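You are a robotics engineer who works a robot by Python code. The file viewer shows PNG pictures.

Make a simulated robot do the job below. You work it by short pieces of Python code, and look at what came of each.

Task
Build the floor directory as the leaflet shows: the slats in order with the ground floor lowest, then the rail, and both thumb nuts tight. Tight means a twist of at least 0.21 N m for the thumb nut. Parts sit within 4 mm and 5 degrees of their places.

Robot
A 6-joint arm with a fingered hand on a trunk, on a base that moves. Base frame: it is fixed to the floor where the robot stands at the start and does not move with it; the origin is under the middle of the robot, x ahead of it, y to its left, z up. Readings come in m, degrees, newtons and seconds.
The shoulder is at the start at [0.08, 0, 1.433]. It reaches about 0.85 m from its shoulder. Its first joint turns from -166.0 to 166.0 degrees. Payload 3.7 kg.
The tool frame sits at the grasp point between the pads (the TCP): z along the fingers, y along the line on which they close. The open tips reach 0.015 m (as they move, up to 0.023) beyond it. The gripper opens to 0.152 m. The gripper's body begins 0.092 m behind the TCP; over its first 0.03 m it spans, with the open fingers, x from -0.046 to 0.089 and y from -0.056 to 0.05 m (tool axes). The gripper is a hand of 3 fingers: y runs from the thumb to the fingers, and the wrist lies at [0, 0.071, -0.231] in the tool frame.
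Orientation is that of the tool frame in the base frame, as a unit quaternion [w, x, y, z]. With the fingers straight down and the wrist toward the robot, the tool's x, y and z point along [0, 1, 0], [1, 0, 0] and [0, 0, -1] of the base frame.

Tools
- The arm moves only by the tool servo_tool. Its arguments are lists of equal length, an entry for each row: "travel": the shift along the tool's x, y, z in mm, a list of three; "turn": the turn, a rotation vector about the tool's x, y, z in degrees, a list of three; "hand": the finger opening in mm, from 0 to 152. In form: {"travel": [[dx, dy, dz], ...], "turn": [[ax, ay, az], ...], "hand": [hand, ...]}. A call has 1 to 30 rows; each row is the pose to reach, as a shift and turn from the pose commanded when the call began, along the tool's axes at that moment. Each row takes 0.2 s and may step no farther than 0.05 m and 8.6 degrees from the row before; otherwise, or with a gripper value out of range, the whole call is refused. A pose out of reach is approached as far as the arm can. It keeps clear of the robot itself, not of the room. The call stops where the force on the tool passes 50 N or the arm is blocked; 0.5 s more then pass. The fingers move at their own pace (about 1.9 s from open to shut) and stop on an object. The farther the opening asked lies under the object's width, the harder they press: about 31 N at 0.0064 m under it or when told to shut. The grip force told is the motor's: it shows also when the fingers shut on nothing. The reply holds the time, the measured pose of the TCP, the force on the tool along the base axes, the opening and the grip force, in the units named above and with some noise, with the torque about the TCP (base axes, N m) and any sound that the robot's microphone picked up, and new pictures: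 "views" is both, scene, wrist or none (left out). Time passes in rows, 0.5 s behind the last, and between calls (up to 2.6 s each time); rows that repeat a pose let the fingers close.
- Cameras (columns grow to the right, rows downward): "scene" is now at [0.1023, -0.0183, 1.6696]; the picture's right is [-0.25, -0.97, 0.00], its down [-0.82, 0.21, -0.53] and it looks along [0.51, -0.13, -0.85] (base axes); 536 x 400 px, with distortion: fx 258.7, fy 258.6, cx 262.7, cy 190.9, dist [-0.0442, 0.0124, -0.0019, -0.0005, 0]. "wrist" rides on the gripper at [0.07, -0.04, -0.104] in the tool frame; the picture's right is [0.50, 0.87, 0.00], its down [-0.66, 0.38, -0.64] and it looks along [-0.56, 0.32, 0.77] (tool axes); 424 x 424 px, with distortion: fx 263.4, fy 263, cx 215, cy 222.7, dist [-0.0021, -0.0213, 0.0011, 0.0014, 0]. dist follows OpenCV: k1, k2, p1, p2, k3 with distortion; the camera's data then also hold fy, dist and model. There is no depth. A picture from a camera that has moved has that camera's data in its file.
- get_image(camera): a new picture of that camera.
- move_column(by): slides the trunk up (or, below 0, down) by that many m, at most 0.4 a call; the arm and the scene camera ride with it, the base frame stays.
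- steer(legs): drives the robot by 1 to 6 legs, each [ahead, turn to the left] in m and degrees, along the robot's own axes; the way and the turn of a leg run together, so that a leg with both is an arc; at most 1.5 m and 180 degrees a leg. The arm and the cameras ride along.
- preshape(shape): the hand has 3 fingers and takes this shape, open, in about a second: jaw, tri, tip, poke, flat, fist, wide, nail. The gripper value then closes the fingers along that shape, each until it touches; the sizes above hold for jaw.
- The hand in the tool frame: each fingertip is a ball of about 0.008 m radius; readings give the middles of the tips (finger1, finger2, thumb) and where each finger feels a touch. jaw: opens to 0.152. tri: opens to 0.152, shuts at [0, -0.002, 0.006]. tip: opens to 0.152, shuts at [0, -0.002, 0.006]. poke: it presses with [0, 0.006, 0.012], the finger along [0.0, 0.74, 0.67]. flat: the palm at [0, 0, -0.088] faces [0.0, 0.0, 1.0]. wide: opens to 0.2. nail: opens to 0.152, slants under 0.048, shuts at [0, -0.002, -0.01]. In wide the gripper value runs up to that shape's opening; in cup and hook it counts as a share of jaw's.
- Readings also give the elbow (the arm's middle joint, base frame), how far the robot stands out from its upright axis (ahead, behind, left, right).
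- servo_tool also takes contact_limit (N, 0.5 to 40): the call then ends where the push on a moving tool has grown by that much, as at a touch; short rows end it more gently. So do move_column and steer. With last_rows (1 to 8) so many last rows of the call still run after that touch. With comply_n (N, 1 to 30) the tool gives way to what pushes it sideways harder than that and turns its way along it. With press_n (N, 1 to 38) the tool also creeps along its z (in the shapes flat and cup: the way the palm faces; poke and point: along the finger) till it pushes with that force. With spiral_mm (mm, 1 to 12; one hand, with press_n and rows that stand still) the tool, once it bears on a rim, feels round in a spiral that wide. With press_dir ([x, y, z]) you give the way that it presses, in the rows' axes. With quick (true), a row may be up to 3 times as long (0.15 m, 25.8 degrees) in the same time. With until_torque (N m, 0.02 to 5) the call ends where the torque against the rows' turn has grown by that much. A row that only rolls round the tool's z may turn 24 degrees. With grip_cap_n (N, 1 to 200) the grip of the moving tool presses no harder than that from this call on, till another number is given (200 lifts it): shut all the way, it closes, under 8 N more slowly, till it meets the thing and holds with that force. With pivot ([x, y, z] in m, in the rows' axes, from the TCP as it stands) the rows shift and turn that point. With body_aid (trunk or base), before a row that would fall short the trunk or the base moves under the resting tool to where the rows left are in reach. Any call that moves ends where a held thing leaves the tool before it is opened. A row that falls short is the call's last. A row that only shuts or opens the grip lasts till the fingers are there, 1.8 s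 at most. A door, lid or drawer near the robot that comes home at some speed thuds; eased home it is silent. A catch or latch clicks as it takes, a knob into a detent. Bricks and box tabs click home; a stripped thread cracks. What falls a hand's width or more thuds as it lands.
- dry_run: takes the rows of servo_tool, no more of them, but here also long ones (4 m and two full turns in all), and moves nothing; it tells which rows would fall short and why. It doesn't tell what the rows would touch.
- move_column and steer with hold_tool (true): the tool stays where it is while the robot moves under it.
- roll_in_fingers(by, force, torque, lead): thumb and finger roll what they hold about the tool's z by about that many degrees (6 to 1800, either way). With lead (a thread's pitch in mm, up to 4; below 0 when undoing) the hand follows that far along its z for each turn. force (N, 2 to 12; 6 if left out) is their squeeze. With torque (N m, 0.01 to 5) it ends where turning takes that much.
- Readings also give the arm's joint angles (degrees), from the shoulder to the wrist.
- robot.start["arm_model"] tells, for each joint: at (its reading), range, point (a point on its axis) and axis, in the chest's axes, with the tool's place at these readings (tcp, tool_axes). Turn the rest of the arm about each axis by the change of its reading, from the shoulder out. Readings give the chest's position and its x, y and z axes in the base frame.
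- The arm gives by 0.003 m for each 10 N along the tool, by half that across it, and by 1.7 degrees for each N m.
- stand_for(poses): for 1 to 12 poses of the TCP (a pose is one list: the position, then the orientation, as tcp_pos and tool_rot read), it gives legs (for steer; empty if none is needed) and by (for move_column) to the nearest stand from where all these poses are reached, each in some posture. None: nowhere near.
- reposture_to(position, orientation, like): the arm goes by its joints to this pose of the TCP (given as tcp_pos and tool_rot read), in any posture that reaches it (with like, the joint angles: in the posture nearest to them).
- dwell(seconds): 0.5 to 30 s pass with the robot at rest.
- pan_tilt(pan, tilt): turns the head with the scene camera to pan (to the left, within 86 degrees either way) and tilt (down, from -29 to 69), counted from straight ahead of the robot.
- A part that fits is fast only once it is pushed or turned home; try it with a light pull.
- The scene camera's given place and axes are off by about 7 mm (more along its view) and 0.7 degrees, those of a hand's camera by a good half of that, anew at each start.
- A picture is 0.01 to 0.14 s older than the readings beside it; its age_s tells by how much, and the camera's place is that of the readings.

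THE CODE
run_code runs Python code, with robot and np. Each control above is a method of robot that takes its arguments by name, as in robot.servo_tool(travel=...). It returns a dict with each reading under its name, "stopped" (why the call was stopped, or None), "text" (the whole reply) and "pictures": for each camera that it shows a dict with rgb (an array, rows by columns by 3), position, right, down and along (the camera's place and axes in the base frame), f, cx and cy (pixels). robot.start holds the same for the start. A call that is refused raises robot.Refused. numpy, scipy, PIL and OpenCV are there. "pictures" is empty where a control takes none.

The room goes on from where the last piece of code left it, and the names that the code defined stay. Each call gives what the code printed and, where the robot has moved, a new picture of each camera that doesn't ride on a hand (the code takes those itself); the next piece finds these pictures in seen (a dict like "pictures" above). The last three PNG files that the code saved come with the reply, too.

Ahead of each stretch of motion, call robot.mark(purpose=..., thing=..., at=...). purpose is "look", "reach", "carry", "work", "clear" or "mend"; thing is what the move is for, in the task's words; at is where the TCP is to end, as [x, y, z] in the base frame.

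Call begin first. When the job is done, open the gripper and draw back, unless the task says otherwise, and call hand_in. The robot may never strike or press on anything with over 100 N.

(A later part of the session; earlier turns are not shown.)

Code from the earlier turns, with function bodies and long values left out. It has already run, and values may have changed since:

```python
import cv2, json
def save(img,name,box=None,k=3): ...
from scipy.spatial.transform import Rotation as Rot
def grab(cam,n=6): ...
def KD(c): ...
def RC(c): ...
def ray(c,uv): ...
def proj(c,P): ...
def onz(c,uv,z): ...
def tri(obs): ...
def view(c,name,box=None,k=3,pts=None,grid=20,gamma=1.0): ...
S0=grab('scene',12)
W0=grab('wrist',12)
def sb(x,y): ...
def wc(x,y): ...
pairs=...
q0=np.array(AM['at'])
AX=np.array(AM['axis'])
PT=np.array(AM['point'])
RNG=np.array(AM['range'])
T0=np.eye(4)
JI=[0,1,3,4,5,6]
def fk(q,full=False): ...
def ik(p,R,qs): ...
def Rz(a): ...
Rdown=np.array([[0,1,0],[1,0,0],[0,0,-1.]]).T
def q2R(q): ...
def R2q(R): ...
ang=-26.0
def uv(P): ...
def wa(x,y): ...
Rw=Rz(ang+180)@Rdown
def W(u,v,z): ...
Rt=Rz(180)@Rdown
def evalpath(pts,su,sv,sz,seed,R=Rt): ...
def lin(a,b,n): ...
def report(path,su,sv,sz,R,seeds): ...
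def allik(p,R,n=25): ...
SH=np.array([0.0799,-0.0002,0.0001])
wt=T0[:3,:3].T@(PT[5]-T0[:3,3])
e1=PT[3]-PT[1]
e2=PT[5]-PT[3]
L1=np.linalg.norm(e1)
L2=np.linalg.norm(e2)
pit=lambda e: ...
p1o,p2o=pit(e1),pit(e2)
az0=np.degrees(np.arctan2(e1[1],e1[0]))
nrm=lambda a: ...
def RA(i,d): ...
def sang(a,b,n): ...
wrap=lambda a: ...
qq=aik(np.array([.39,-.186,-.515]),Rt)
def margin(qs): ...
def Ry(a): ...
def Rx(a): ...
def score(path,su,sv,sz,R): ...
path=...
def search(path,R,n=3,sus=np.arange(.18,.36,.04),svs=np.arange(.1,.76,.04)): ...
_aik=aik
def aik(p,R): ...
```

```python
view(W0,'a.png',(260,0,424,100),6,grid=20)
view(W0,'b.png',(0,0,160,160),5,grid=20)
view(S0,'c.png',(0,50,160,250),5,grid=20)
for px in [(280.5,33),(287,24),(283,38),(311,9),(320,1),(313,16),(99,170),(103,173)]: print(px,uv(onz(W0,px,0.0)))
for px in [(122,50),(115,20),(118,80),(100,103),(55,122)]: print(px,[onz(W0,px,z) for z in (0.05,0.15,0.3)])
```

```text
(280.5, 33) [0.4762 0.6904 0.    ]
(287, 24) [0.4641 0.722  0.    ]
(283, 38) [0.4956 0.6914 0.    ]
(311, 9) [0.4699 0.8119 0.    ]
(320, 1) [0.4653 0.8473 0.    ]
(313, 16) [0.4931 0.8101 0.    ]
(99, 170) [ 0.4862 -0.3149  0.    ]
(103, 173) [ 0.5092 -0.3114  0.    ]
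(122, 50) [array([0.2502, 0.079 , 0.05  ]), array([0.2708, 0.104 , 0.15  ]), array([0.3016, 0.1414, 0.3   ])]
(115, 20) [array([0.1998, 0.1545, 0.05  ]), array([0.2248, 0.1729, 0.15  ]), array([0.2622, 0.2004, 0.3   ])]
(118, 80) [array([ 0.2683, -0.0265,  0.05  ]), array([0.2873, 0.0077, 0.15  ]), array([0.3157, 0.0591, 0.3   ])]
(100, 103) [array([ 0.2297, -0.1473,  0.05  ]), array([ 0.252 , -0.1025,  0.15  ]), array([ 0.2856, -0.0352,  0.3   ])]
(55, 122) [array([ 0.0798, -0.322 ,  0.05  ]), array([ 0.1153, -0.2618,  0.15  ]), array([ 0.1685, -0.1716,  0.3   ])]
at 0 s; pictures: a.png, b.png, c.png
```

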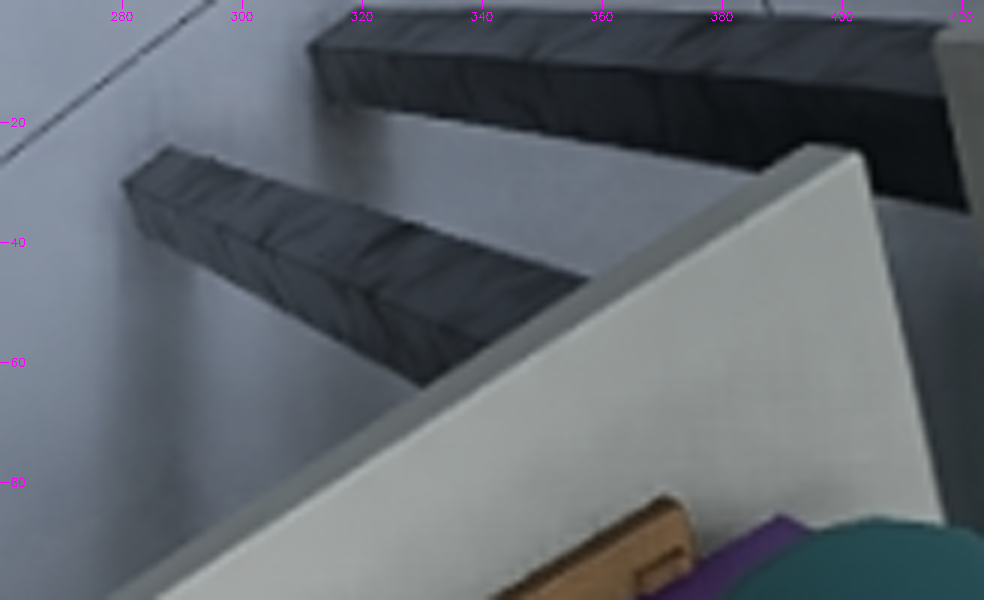

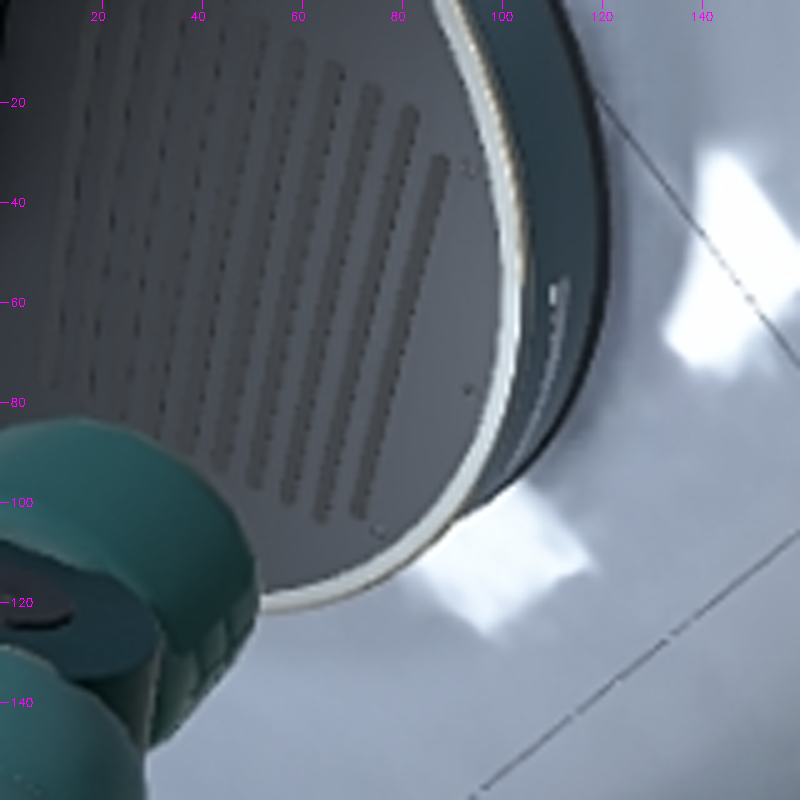

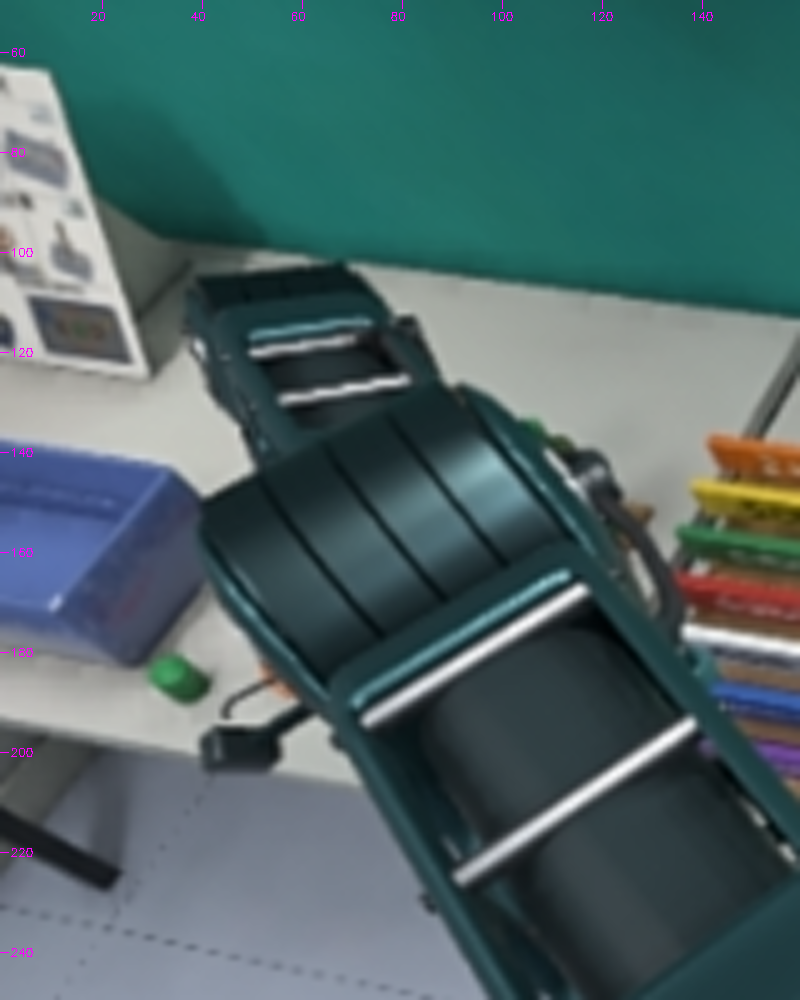

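```python
robot.mark(purpose='look',thing='way to the slats',at=[0.524,0.293,1.085])
r=robot.pan_tilt(pan=62,tilt=45)
print(r['text'])
S1=r['pictures']['scene']
view(S1,'a.png',None,2,pts=proj(S1,[W(.165+.27*np.cos(a),.68+.27*np.sin(a),0) for a in np.linspace(0,6.28,16)]+[W(.165+.66*np.cos(a),.68+.66*np.sin(a),1.07) for a in np.radians([30,50,70,90,105])]),grid=50)
```

```text
clock: 1.9
tcp_pos: [0.5243, 0.293, 1.0851]
tool_rot: [0.0, 0.707, 0.707, -0.001]
ft_force: [0.4, 0.1, 0.1]
moment: [0.05, -0.01, -0.02]
gripper_width: 0.152
finger_force: 0.0
shape: jaw
fingertips: [[0.0725, 0.0428, 0.0059], [-0.073, 0.0418, 0.0063], [-0.0006, -0.0839, 0.0063]]
joint angles: [-29.7, 77.8, 0.0, 2.3, 20.6, -114.8, 32.5]
elbow: [0.3759, 0.1684, 1.3932]
trunk travel left (down, up): [-0.794, 0.046]
robot x, y, heading: [0.0007, -0.0026, -0.0]
stands out: [0.656, 0.268, 0.389, 0.304]
chest position: [0.0002, -0.0002, 1.433]
chest axes: [[1.0, 0.0, -0.0001], [0.0, 1.0, -0.0001], [0.0001, 0.0001, 1.0]]
head pan, tilt: [61.9, 45.0]
at 2 s; pictures: scene, a.png
```

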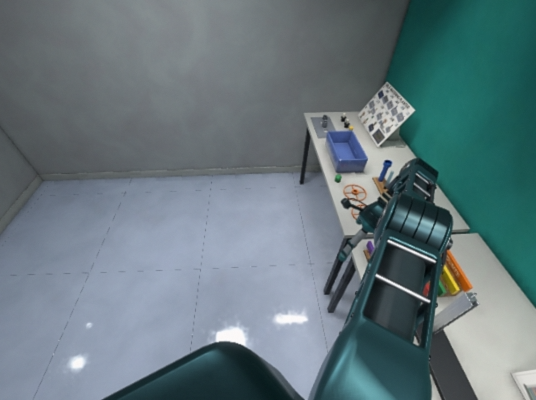

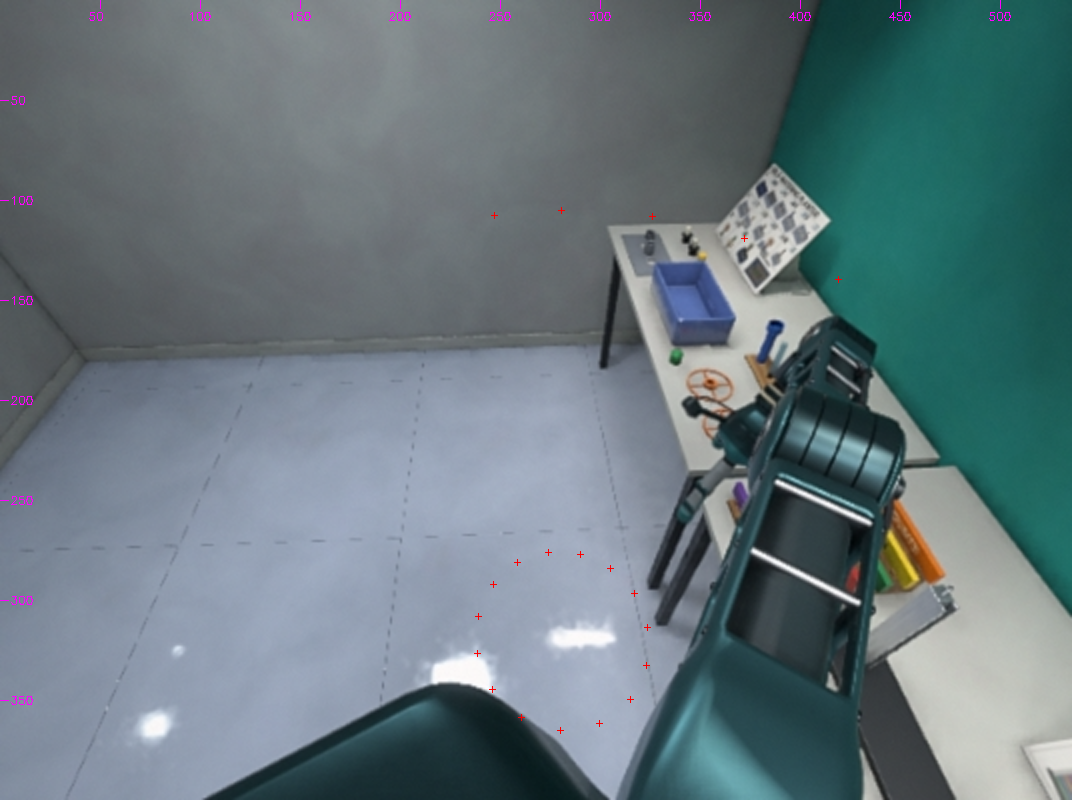

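```python
robot.mark(purpose='reach',thing='ground floor slat',at=list(W(.69,.57,.9)))
r=robot.steer(legs=[[0,57.5],[0.60,0]])
print(r['text'])
S2=r['pictures']['scene']
c=uv(np.array(r['chest position'])); h=r['robot x, y, heading'][2]-ang
print(c,h)
```

```text
clock: 7.7
tcp_pos: [0.3298, 1.1134, 1.0832]
tool_rot: [0.0, 0.266, 0.964, -0.003]
ft_force: [0.3, -0.2, 0.6]
moment: [-0.03, 0.05, 0.02]
gripper_width: 0.152
finger_force: 0.0
shape: jaw
fingertips: [[0.0725, 0.0428, 0.0059], [-0.073, 0.0418, 0.0063], [-0.0006, -0.0839, 0.0063]]
joint angles: [-29.7, 77.9, 0.0, 1.9, 20.5, -114.7, 32.4]
elbow: [0.3609, 0.9224, 1.3956]
trunk travel left (down, up): [-0.794, 0.046]
robot x, y, heading: [0.3145, 0.5136, 58.8]
stands out: [0.659, 0.268, 0.389, 0.304]
chest position: [0.3131, 0.513, 1.4341]
chest axes: [[0.5144, 0.8575, -0.0026], [-0.8575, 0.5144, -0.0001], [0.0013, 0.0023, 1.0]]
head pan, tilt: [61.9, 45.0]
[0.0565 0.5983 1.4341] 84.8
at 8 s; pictures: scene
```

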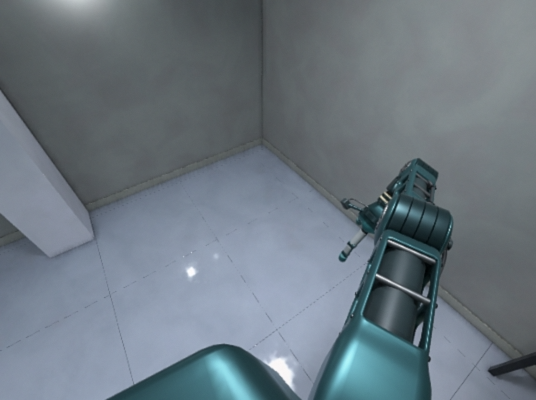

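```python
r=robot.steer(legs=[[0.152,-88]])
print(r['text'])
c=uv(np.array(r['chest position'])); h=r['robot x, y, heading'][2]-ang
print(c,h)
r=robot.pan_tilt(pan=-32,tilt=52)
S3=grab('scene',10);W1=grab('wrist',6)
view(S3,'a.png',None,2,grid=50,pts=proj(S3,[tri([(S0,a),(W0,b)])[0] for a,b in pairs.values()]))
view(W1,'b.png',None,2,grid=50)
```

```text
clock: 12.0
tcp_pos: [1.0431, 0.5532, 1.0862]
tool_rot: [-0.001, 0.861, 0.509, -0.001]
ft_force: [0.0, 0.4, 0.1]
moment: [0.02, 0.01, 0.03]
gripper_width: 0.152
finger_force: 0.1
shape: jaw
fingertips: [[0.0725, 0.0428, 0.0059], [-0.073, 0.0418, 0.0063], [-0.0006, -0.0839, 0.0063]]
joint angles: [-29.7, 78.2, 0.0, 1.5, 20.5, -114.4, 32.4]
elbow: [0.8519, 0.5133, 1.3959]
trunk travel left (down, up): [-0.794, 0.046]
robot x, y, heading: [0.4403, 0.5505, -28.9]
stands out: [0.655, 0.268, 0.39, 0.304]
chest position: [0.4432, 0.5469, 1.433]
chest axes: [[0.8763, -0.4817, 0.0002], [0.4817, 0.8763, -0.0004], [0.0, 0.0005, 1.0]]
head pan, tilt: [61.9, 45.0]
[0.1586 0.6858 1.433 ] -2.8999999999999986
at 14 s; pictures: scene, a.png, b.png
```

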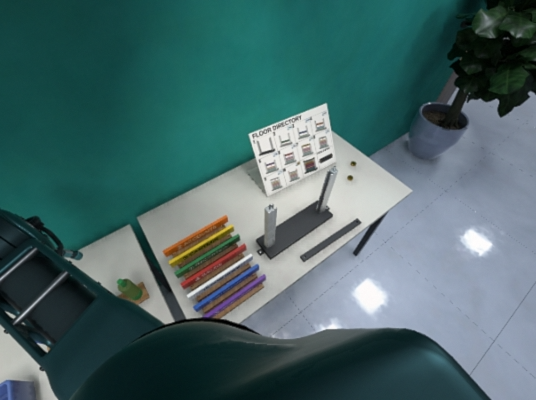

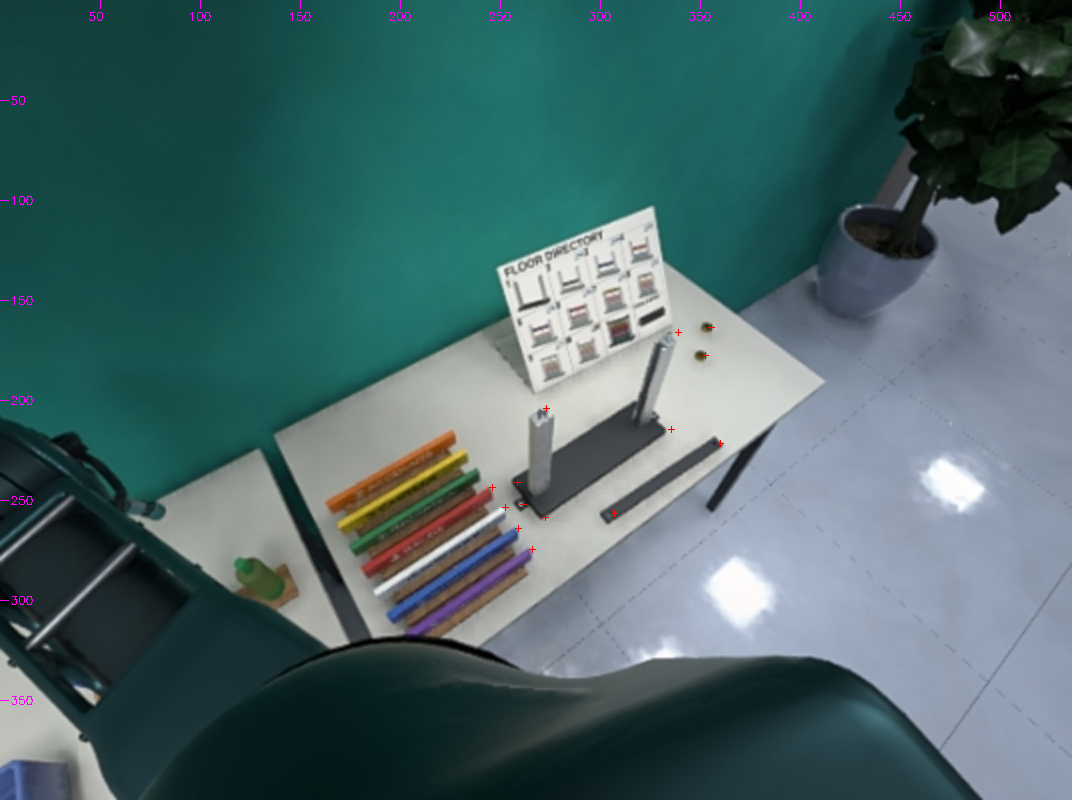

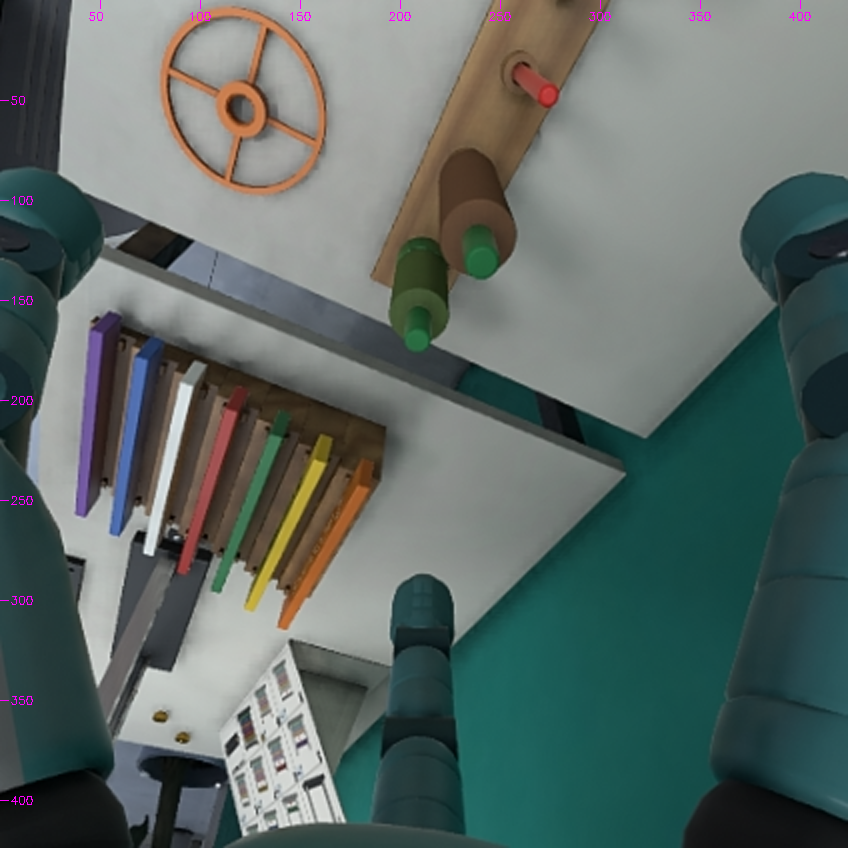

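```python
from scipy.spatial.transform import Slerp
from scipy.interpolate import CubicSpline, PchipInterpolator
ST={'r':r,'hand':152.}
def upd(r):
    if 'tcp_pos' in r: ST['r']=r
    return r
def pose(): 
    r=ST['r']; return np.array(r['tcp_pos']),q2R(np.array(r['tool_rot'])/np.linalg.norm(r['tool_rot']))
def chest():
    r=ST['r']; return np.array(r['chest position']),np.array(r['chest axes']).T
def qat(p,R,dz=0):
    c,C=chest(); return aik(C.T@(np.array(p)-c-[0,0,dz]),C.T@R)
def brief(r):
    p=np.array(r['tcp_pos']);R=q2R(np.array(r['tool_rot']))
    print('t',r['clock'],'uv',uv(p),'rot',Rot.from_matrix(Rz(-ang)@R@Rw.T@Rz(ang)).as_rotvec(degrees=True).round(2),'F',uv(np.array(r['ft_force'])).round(1),'M',uv(np.array(r['moment'])).round(2),'w',r['gripper_width'],'ff',r['finger_force'],'q',np.array(r['joint angles'])[JI],'sz',r['chest position'][2],'stop',r['stopped'])
    for l in r['text'].split('\n'):
        if l.split(':')[0] not in ('clock','tcp_pos','tool_rot','ft_force','moment','gripper_width','finger_force','shape','joint angles','elbow','trunk travel left (down, up)','robot x, y, heading','stands out','chest position','chest axes','head pan, tilt'): print('   ',l)
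def plan(wps,v=0.04,w=7.5,hand=None,hold=0,nmin=2):
    """wps: list of (pos,R); smooth curve from the present pose, eased at both ends"""
    p0,R0=pose()
    P=np.array([p0]+[np.array(x[0],float) for x in wps]);Rs=Rot.from_matrix([R0]+[x[1] for x in wps])
    d=np.maximum(np.linalg.norm(np.diff(P,axis=0),axis=1)/v,np.degrees((Rs[1:]*Rs[:-1].inv()).magnitude())/w)+1e-6
    s=np.r_[0,np.cumsum(d)]
    f=PchipInterpolator(s,np.array([uv(p) for p in P]));sl=Slerp(s,Rs)
    ss=np.linspace(0,s[-1],400);PP=f(ss);RR=sl(ss)
    dd=np.maximum(np.linalg.norm(np.diff(PP,axis=0),axis=1)/v,np.degrees((RR[1:]*RR[:-1].inv()).magnitude())/w)+1e-9
    cs=np.r_[0,np.cumsum(dd)];L=cs[-1]
    n=max(nmin,int(np.ceil(L+1.3)))
    prof=np.ones(n)
    if n>=4: prof[0]=prof[-1]=0.45;prof[1]=prof[-2]=0.9
    t=np.cumsum(prof)/prof.sum()
    si=np.clip(np.interp(t*L,cs,ss),0,s[-1])
    out=[(W(*f(x)),sl(x).as_matrix()) for x in si]
    out+= [out[-1]]*hold
    return out
def rows(ps,hand=None):
    p0,R0=pose()
    h=ST['hand'] if hand is None else hand
    hs=list(h) if np.ndim(h) else [h]*len(ps)
    return dict(travel=[(R0.T@(p-p0)*1000).round(2).tolist() for p,R in ps],turn=[Rot.from_matrix(R0.T@R).as_rotvec(degrees=True).round(3).tolist() for p,R in ps],hand=[float(x) for x in hs])
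def check(ps,dz=0,show=True):
    qs=[qat(p,R,dz) for p,R in ps]
    if any(q is None for q in qs): print('UNREACHABLE',[i for i,q in enumerate(qs) if q is None]); return False
    qs=np.array(qs); m=np.minimum(qs-RNG[:,0],RNG[:,1]-qs)[:,JI].min(0)
    st=np.abs(np.diff(qs,axis=0)).max() if len(qs)>1 else 0
    if show: print('n',len(ps),'margin',m.round(1),'maxstep %.1f'%st,'end',qs[-1][JI].round(1))
    return m.min()>0 and st<60
def run(ps,hand=None,quiet=False,**kw):
    rw=rows(ps,hand); r=upd(robot.servo_tool(**rw,**kw)); ST['hand']=rw['hand'][-1]
    if not quiet: brief(r)
    return r
for yaw,p in ((-40,(.63,.56,1.05)),(-50,(.63,.56,1.05)),(-50,(.62,.56,1.02)),(-60,(.66,.56,1.02)),(-90,(.68,.56,1.0)),(-135,(.68,.56,.98)),(-180,(.69,.57,.92)),(-180,(.69,.57,.815))):
    R=Rz(ang+yaw)@Rdown
    print(yaw,p,[None if q is None else q[JI].round() for q in (qat(W(*p),R),qat(W(*p),R,-0.1))])
print(uv(pose()[0]))
```

```text
-40 (0.63, 0.56, 1.05) [array([  18.,   37.,   83.,   31., -155.,   44.]), array([  18.,   45.,   90.,   64., -166.,   79.])]
-50 (0.63, 0.56, 1.05) [array([  19.,   36.,   85.,   40., -152.,   58.]), array([  19.,   45.,   92.,   69., -161.,   90.])]
-50 (0.62, 0.56, 1.02) [array([  20.,   32.,   85.,   35., -149.,   53.]), array([  20.,   40.,   93.,   61., -160.,   82.])]
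-60 (0.66, 0.56, 1.02) [array([  19.,   38.,   75.,   37., -139.,   61.]), array([  19.,   45.,   84.,   54., -151.,   82.])]
-90 (0.68, 0.56, 1.0) [array([  21.,   35.,   75.,   43., -120.,   86.]), array([  21.,   41.,   86.,   52., -132.,  101.])]
-135 (0.68, 0.56, 0.98) [array([ 21.,  25.,  89.,  37., -95., 121.]), array([  21.,   32.,  100.,   40., -110.,  133.])]
-180 (0.69, 0.57, 0.92) [array([ 13.,  17.,  88.,  11., -66., 163.]), array([ 13.,  22., 102.,  10., -86., 167.])]
-180 (0.69, 0.57, 0.815) [array([ 13.,  19.,  62.,  15., -43., 156.]), array([ 13.,  17.,  87.,  11., -65., 163.])]
[0.6948 0.9544 1.0852]
at 14 s; pictures: none, as the robot has not moved
```

```python
pw,Rw0=np.array(robot.start['tcp_pos']),q2R(np.array(robot.start['tool_rot']))
Rc_t=T0[:3,:3].T@RC(W0); pc_t=T0[:3,:3].T@(W0['position']-pw); print(pc_t,Rc_t)
def fakecam(p,R):
    c=dict(W0); M=R@Rc_t; c['position']=p+R@pc_t;c['right'],c['down'],c['along']=M.T; return c
keys=[W(.61,.353,1.02),W(.61,.075,1.02),W(.61,.353,.76),W(.61,.075,.76),W(.69,.445,.825),W(.69,.70,.825)]
for yaw,tilt,p in ((-45,0,(.76,.58,1.05)),(-45,15,(.78,.58,1.05)),(-40,25,(.76,.58,1.05)),(-80,0,(.76,.58,1.03)),(-80,0,(.74,.5,1.05)),(-90,0,(.72,.52,1.05)),(-90,10,(.72,.52,1.05)),(-90,15,(.68,.55,1.05))):
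    R=Rz(ang-15)@Ry(-tilt)@Rz(yaw+15)@Rdown
    q=qat(W(*p),R)
    print(yaw,tilt,p,None if q is None else q[JI].round(),proj(fakecam(W(*p),R),keys).round().tolist())
```

```text
[ 0.0702 -0.0403 -0.1039] [[ 0.5016 -0.6621 -0.5568]
 [ 0.8651  0.3845  0.3222]
 [ 0.0008 -0.6433  0.7656]]
-45 0 (0.76, 0.58, 1.05) None [[144.0, 365.0], [207.0, 423.0], [171.0, 226.0], [209.0, 303.0], [193.0, 199.0], [111.0, -15.0]]
-45 15 (0.78, 0.58, 1.05) [  11.   51.   56.   23. -125.   39.] [[120.0, 392.0], [193.0, 430.0], [121.0, 241.0], [173.0, 310.0], [141.0, 210.0], [16.0, -4.0]]
-40 25 (0.76, 0.58, 1.05) [  11.   39.   79.   21. -129.   34.] [[111.0, 398.0], [176.0, 428.0], [88.0, 241.0], [142.0, 311.0], [116.0, 207.0], [-11.0, -31.0]]
-80 0 (0.76, 0.58, 1.03) [  15.   54.   44.   38. -114.   73.] [[281.0, 384.0], [392.0, 421.0], [255.0, 234.0], [338.0, 290.0], [255.0, 202.0], [85.0, 75.0]]
-80 0 (0.74, 0.5, 1.05) [  23.   58.   40.   36. -118.   66.] [[242.0, 340.0], [374.0, 395.0], [231.0, 199.0], [322.0, 265.0], [222.0, 153.0], [26.0, -0.0]]
-90 0 (0.72, 0.52, 1.05) [  23.   48.   61.   42. -121.   83.] [[302.0, 333.0], [450.0, 379.0], [265.0, 192.0], [370.0, 248.0], [253.0, 146.0], [49.0, 29.0]]
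-90 10 (0.72, 0.52, 1.05) [  24.   40.   77.   44. -119.   81.] [[301.0, 345.0], [445.0, 380.0], [245.0, 213.0], [349.0, 260.0], [231.0, 167.0], [25.0, 62.0]]
-90 15 (0.68, 0.55, 1.05) [  23.   29.   98.   47. -122.   86.] [[348.0, 331.0], [474.0, 364.0], [260.0, 212.0], [360.0, 257.0], [254.0, 161.0], [54.0, 54.0]]
at 14 s; pictures: none, as the robot has not moved
```

```python
yaw,tilt,p=(-70,12,(.785,.565,1.045))
R=Rz(ang-15)@Ry(-tilt)@Rz(yaw+15)@Rdown
q=qat(W(*p),R);print(q,proj(fakecam(W(*p),R),keys).round().tolist())
if q is not None and q[5]>-115:
    robot.mark(purpose='reach',thing='ground floor slat (green)',at=list(W(.69,.57,.82)))
    r=upd(robot.reposture_to(position=list(W(*p)),orientation=R2q(R),like=list(q)));brief(r)
    W2=grab('wrist',10)
    view(W2,'a.png',None,2.5,grid=20,pts=proj(W2,keys))
```

```text
[  15.1817   51.2917    0.       53.3227   34.7981 -115.4233   60.8053] [[214.0, 397.0], [315.0, 427.0], [190.0, 253.0], [265.0, 307.0], [191.0, 220.0], [19.0, 80.0]]
at 14 s; pictures: none, as the robot has not moved
```

```python
best=None
for yaw in range(-90,-60,3):
  for tilt in (0,5,10,15):
    for u in (.72,.74,.76,.78):
      for v in (.50,.53,.56):
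        for z in (1.03,1.05,1.07):
            R=Rz(ang-15)@Ry(-tilt)@Rz(yaw+15)@Rdown; p=W(u,v,z)
            q=qat(p,R)
            if q is None or q[5]<-113.5 or q[3]<28: continue
            k=proj(fakecam(p,R),keys)
            sc=min(k[0,0]-245,345-k[1,0],410-k[1,1])
            if best is None or sc>best[0]: best=(sc,yaw,tilt,p,R,q,k)
print(best[:3],uv(best[3]),best[5],best[6])
```

```text
(np.float64(-13.127450348961474), -78, 5) [0.78 0.56 1.05] [  16.2233   56.416     0.       43.1978   37.1452 -113.0405   68.2319] [[246.082  376.1277]
 [358.1275 413.1505]
 [224.3655 237.0855]
 [306.2621 290.6706]
 [220.6599 204.4927]
 [ 50.6314  81.6684]]
at 14 s; pictures: none, as the robot has not moved
```

```python
best=None
for yaw in range(-90,-60,3):
  for tilt in (0,5,10,15):
   for up in (8,14):
    for u in (.74,.76,.78):
      for v in (.50,.53,.56):
        for z in (1.05,1.07):
            R=Rz(ang-15)@Ry(-tilt)@Rz(yaw+15)@Rdown@Rot.from_rotvec(-Rc_t[:,0]*np.radians(-up)).as_matrix(); p=W(u,v,z)
            q=qat(p,R)
            if q is None or q[5]<-113.5 or q[3]<28: continue
            k=proj(fakecam(p,R),keys)
            sc=min(k[0,0]-240,350-k[1,0],410-k[1,1])
            if best is None or sc>best[0]: best=(sc,yaw,tilt,p,R,q,k,up)
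print(best[:3],uv(best[3]),best[5],best[6],best[7])
if best[0]>-3:
    robot.mark(purpose='reach',thing='ground floor slat (green)',at=list(W(.69,.57,.82)))
    r=upd(robot.reposture_to(position=list(best[3]),orientation=R2q(best[4]),like=list(best[5])));brief(r)
    W2=grab('wrist',10)
    view(W2,'a.png',None,2.5,grid=20,pts=proj(W2,keys))
```

```text
(np.float64(-23.248583322580316), -81, 5) [0.78 0.5  1.07] [  24.7815   58.8823    0.       40.232    42.8042 -113.0966   61.4232] [[218.2953 376.5978]
 [362.921  433.2486]
 [207.4216 243.667 ]
 [301.8318 303.1408]
 [194.1681 201.4893]
 [ 21.709   83.3008]] 8
at 14 s; pictures: none, as the robot has not moved
```

```python
best=None
for yaw in range(-90,-60,3):
  for tilt in (0,5,10,15):
   for up in (5,10):
    for u in (.74,.76,.78):
      for v in (.50,.53,.56):
        for z in (1.03,1.05):
            R=Rz(ang-15)@Ry(-tilt)@Rz(yaw+15)@Rdown@Rot.from_rotvec(Rc_t[:,0]*np.radians(-up)).as_matrix(); p=W(u,v,z)
            q=qat(p,R)
            if q is None or q[5]<-113.5 or q[3]<28: continue
            k=proj(fakecam(p,R),keys)
            sc=min(k[0,0]-240,350-k[1,0],410-k[1,1])
            if best is None or sc>best[0]: best=(sc,yaw,tilt,p,R,q,k,up)
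print(best[:3],uv(best[3]),best[5],best[6],best[7])
if best[0]>-3:
    robot.mark(purpose='reach',thing='ground floor slat (green)',at=list(W(.69,.57,.82)))
    r=upd(robot.reposture_to(position=list(best[3]),orientation=R2q(best[4]),like=list(best[5])));brief(r)
    W2=grab('wrist',10)
    view(W2,'a.png',None,2.5,grid=20,pts=proj(W2,keys))
```

```text
(np.float64(3.0020450287369727), -78, 10) [0.78 0.56 1.05] [  12.78     56.3789    0.       44.7103   29.536  -112.7352   71.8484] [[243.002  344.4609]
 [343.4593 365.55  ]
 [214.3141 211.7566]
 [294.42   257.2218]
 [210.1719 181.7515]
 [ 18.7521  59.542 ]] 10
t 16.1 uv [0.7796 0.5598 1.0501] rot [ -8.77   6.25 100.98] F [-0.2 -0.7  0.5] M [ 0.   -0.01 -0.03] w 0.152 ff 0.1 q [  13.    56.3   45.    29.7 -112.9   71.8] sz 1.4312 stop None
    fingertips: [[0.0725, 0.0428, 0.0059], [-0.073, 0.0418, 0.0063], [-0.0006, -0.0839, 0.0063]]
at 16 s; pictures: scene, a.png
```

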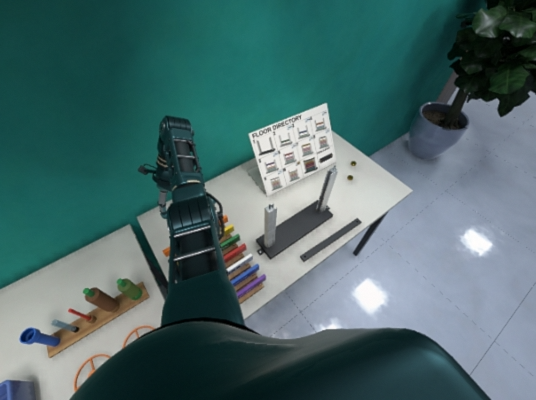

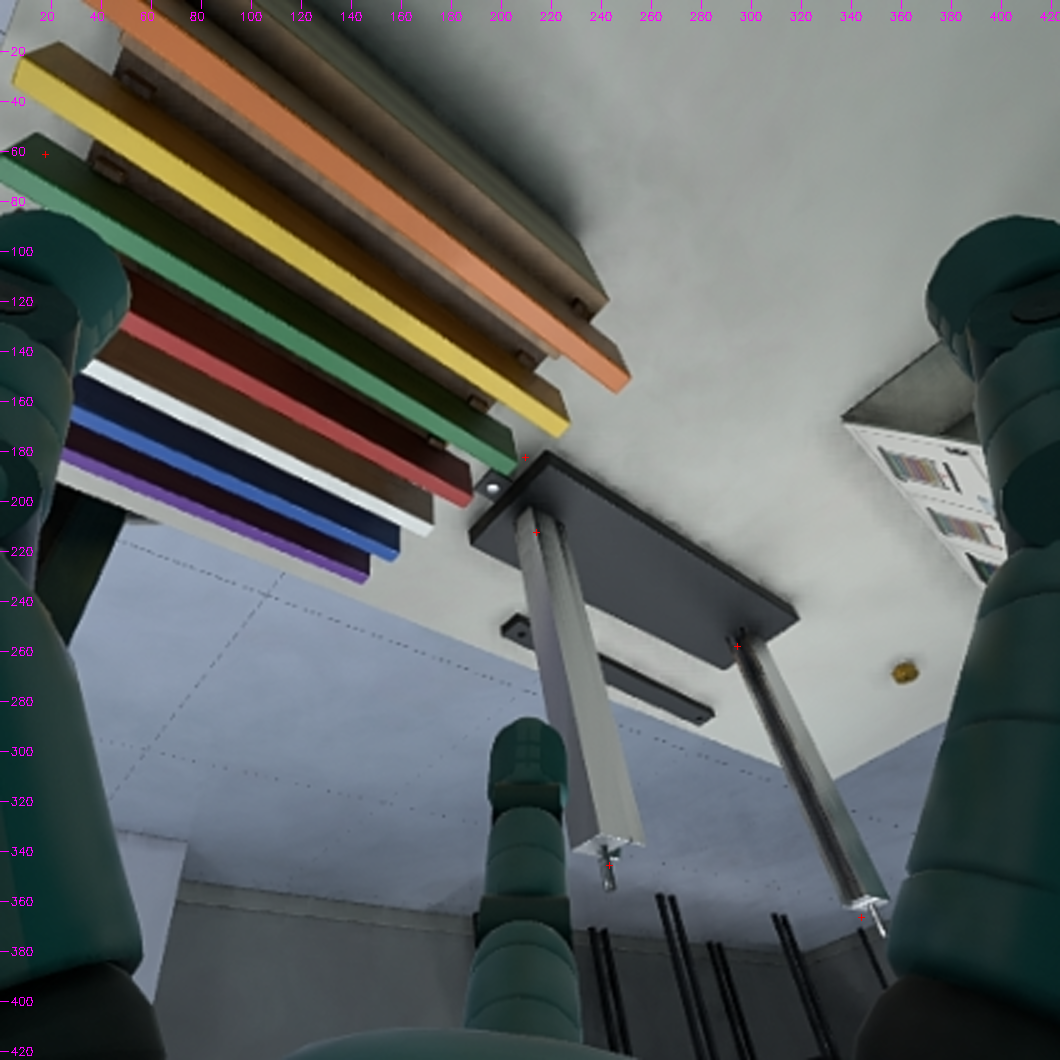

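```python
view(W2,'a.png',(220,320,370,385),7,grid=10)
view(W2,'b.png',(130,130,330,295),5,grid=10)
view(W1,'c.png',(30,150,200,340),6,grid=10)
```

```text
at 16 s; pictures: a.png, b.png, c.png
```

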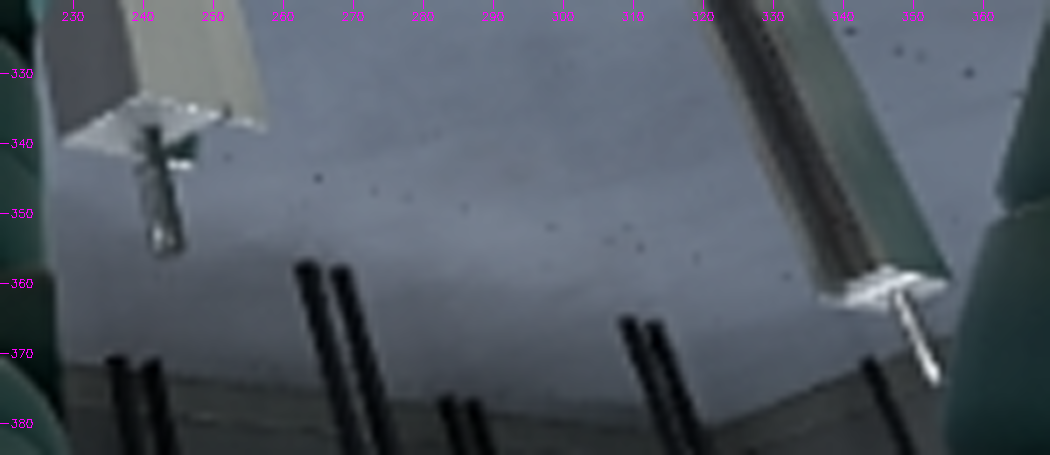

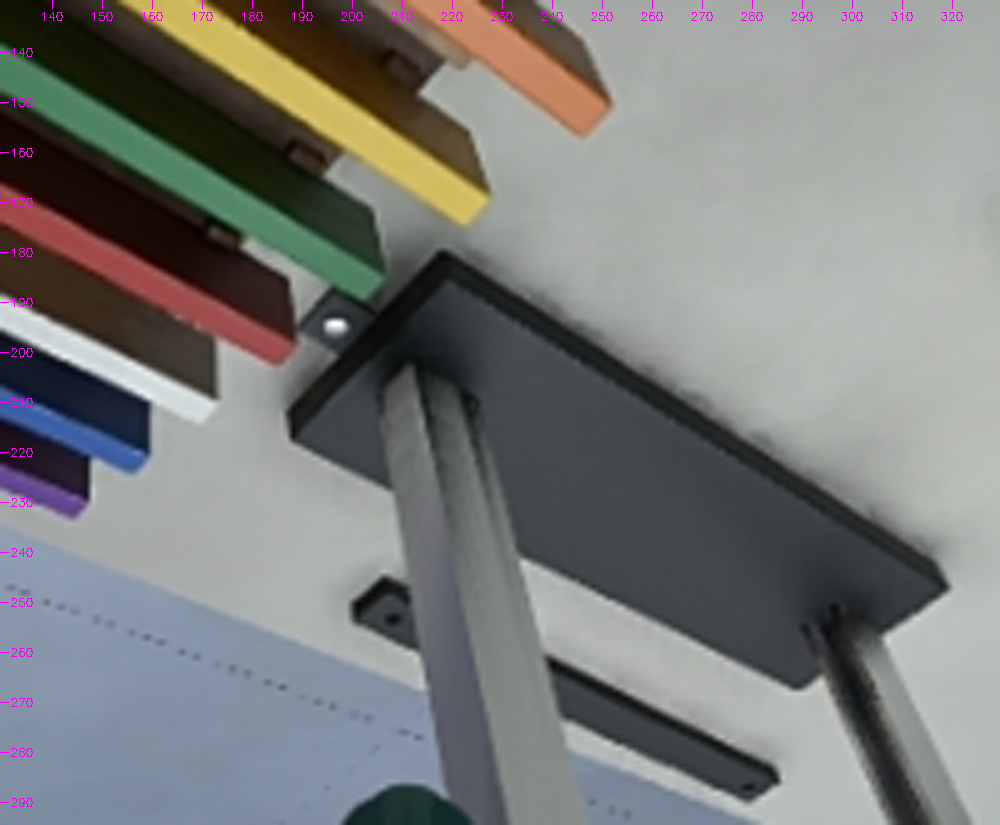

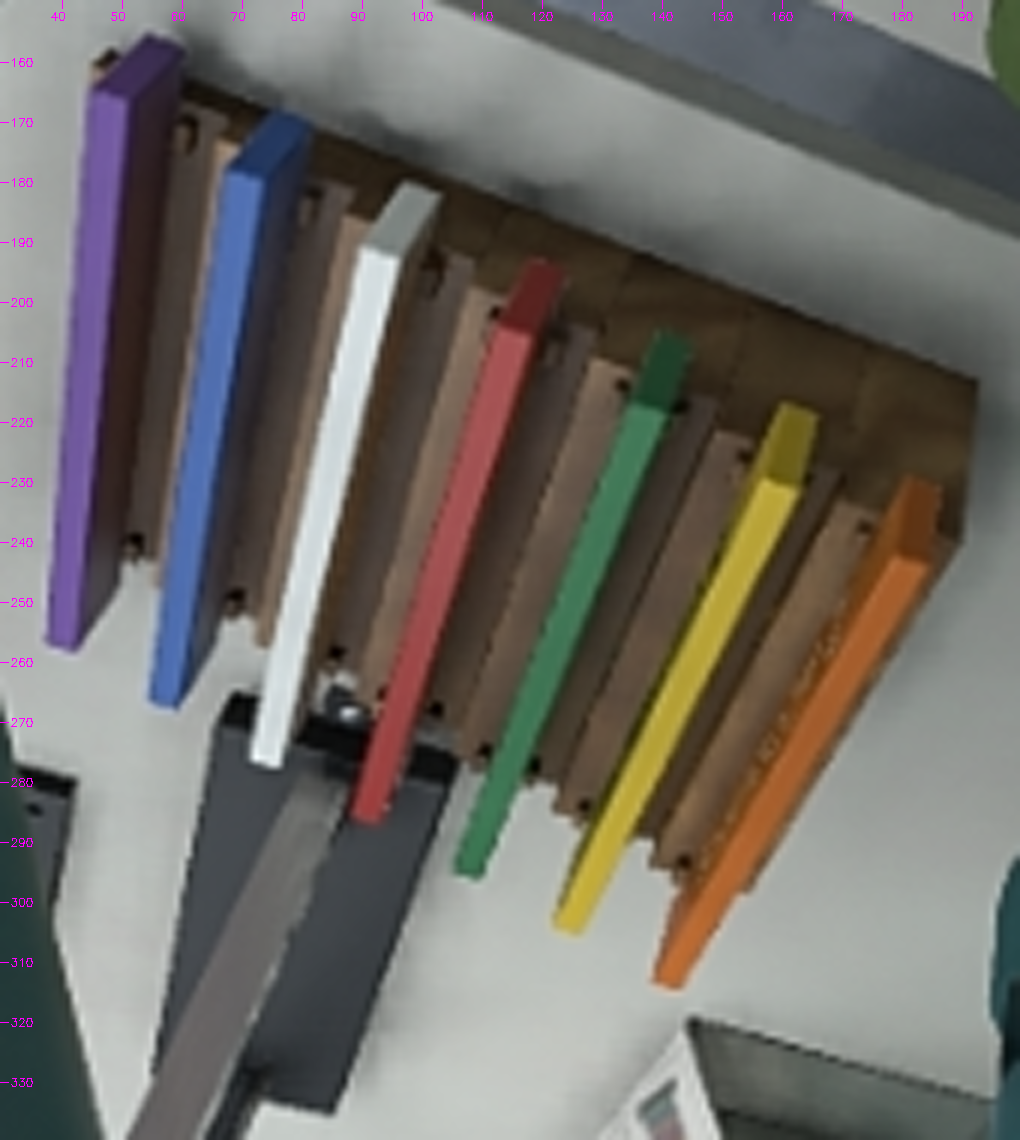

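```python
def mk(x0,y0,k): return lambda x,y:(x0+(x+.5)/k-.5,y0+(y+.5)/k-.5)
w2a=mk(220,320,7);w2b=mk(130,130,5);w1c=mk(30,150,6);w2f=mk(0,0,2.5)
for n,o in dict(gRb=[(W0,wa(314,944)),(W1,w1c(481,881)),(W2,w2b(386,279))],gLb=[(W1,w1c(672,412)),(W2,w2f(0,154))],oRb=[(W0,wa(410,1101)),(W1,w1c(680,992)),(W2,w2b(612,107))]).items():
    P,e=tri(o);print(n,uv(P),e)
ps=plan([(W(.72,.565,.98),Rz(ang-140)@Rdown),(W(.687,.57,.90),Rw)])
if check(ps):
    r=run(ps,hand=np.linspace(152,36,len(ps)))
    W3=grab('wrist',10)
    view(W3,'a.png',None,2.5,grid=20)
```

```text
gRb [0.6838 0.448  0.8334] [array([-0.1, -0.6]), array([ 1.8, -0.2]), array([-0.5,  2.4])]
gLb [0.6799 0.7105 0.8335] [array([ 2.2, -0.4]), array([0.1, 4.2])]
oRb [0.7688 0.4488 0.8575] [array([-0. , -0.5]), array([ 1.9, -0.3]), array([-0.8,  3.4])]
n 15 margin [146.   69.5  46.7 127.2   2.1  10.2] maxstep 7.1 end [ 13.7  16.5  84.7  11.8 -62.9 161.8]
t 19.6 uv [0.686  0.5703 0.9   ] rot [-0.16 -0.04  0.27] F [0.1 0.3 0.6] M [-0.02  0.   -0.05] w 0.0371 ff 0.0 q [ 13.7  16.5  84.6  11.9 -62.9 161.4] sz 1.4312 stop None
    fingertips: [[0.0196, 0.011, 0.0038], [-0.0187, 0.0111, 0.0037], [-0.0002, -0.0231, 0.0051]]
    joints allow a turn about the tool's z of: [0.0, -140.0]
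at 20 s; pictures: scene, a.png
```

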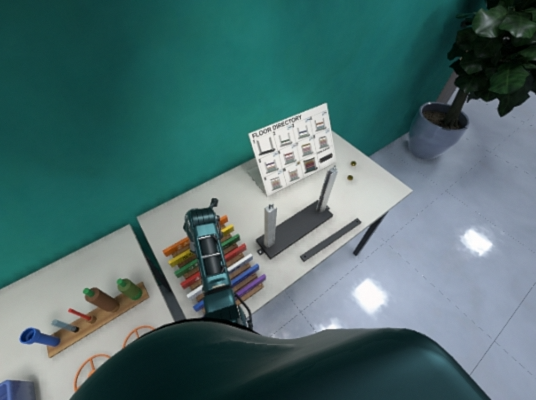

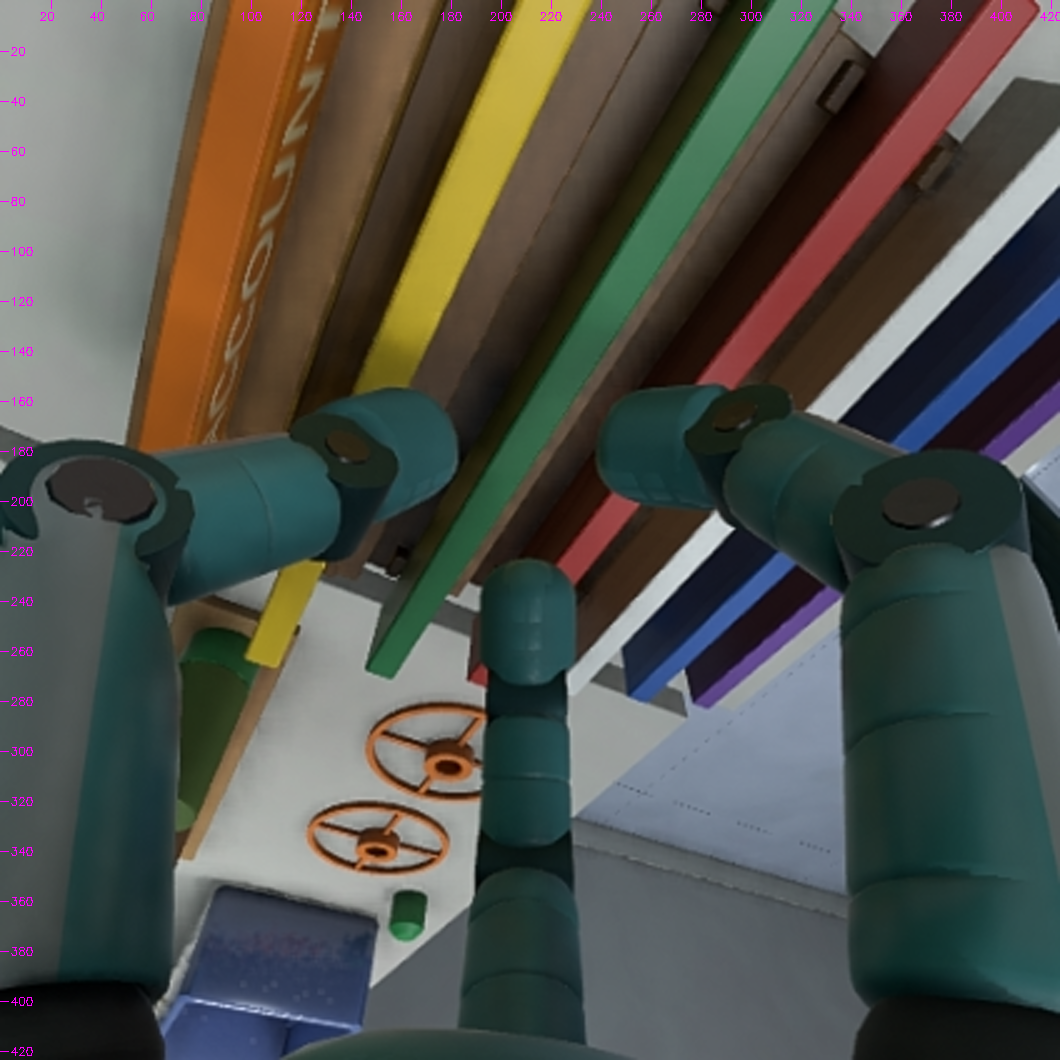

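```python
def tray(px):
    K,D=KD(W3); x=cv2.undistortPoints(np.array([[px]],float),K,D)[0,0]; return nrm(Rc_t@np.array([x[0],x[1],1]))
def onx(px,x): d=tray(px); return pc_t+d*(x-pc_t[0])/d[0]
def tproj(P):
    c=fakecam(np.zeros(3),np.eye(3)); return proj(c,P)
print('tips proj',tproj(np.array(ST['r']['fingertips'])))
print('caps',onx(w2f(347,445),.008),onx(w2f(100,486),.009))
for p in [(458,450),(440,410),(400,388),(350,392),(295,425),(230,438),(160,452),(100,440),(20,460)]: print('outer',onx(w2f(*p),0.002))
for p in [(450,480),(390,520),(330,560),(250,580),(180,603)]: print('inner',onx(w2f(*p),0.0))
view(W3,'a.png',(0,130,220,290),5,grid=10,pts=tproj(np.array(ST['r']['fingertips'])))
view(W3,'b.png',(200,130,424,290),5,grid=10,pts=tproj(np.array(ST['r']['fingertips'])))
```

```text
tips proj [[254.4855 189.5234]
 [214.875  239.3875]
 [173.1806 188.1054]]
caps [ 0.008  -0.0398 -0.0114] [ 0.009  -0.0627 -0.0415]
outer [ 0.002  -0.0197  0.0127]
outer [ 0.002  -0.0252  0.0246]
outer [ 0.002  -0.0346  0.0255]
outer [ 0.002  -0.0432  0.0147]
outer [ 0.002  -0.0488 -0.0036]
outer [ 0.002  -0.056  -0.0142]
outer [ 0.002  -0.0624 -0.0237]
outer [ 0.002  -0.0692 -0.0262]
outer [ 0.002  -0.0742 -0.0353]
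inner [ 0.     -0.0196  0.0043]
inner [ 0.     -0.0286 -0.0148]
inner [ 0.     -0.0354 -0.0293]
inner [ 0.     -0.0442 -0.0386]
inner [ 0.     -0.0502 -0.0462]
at 20 s; pictures: a.png, b.png
```

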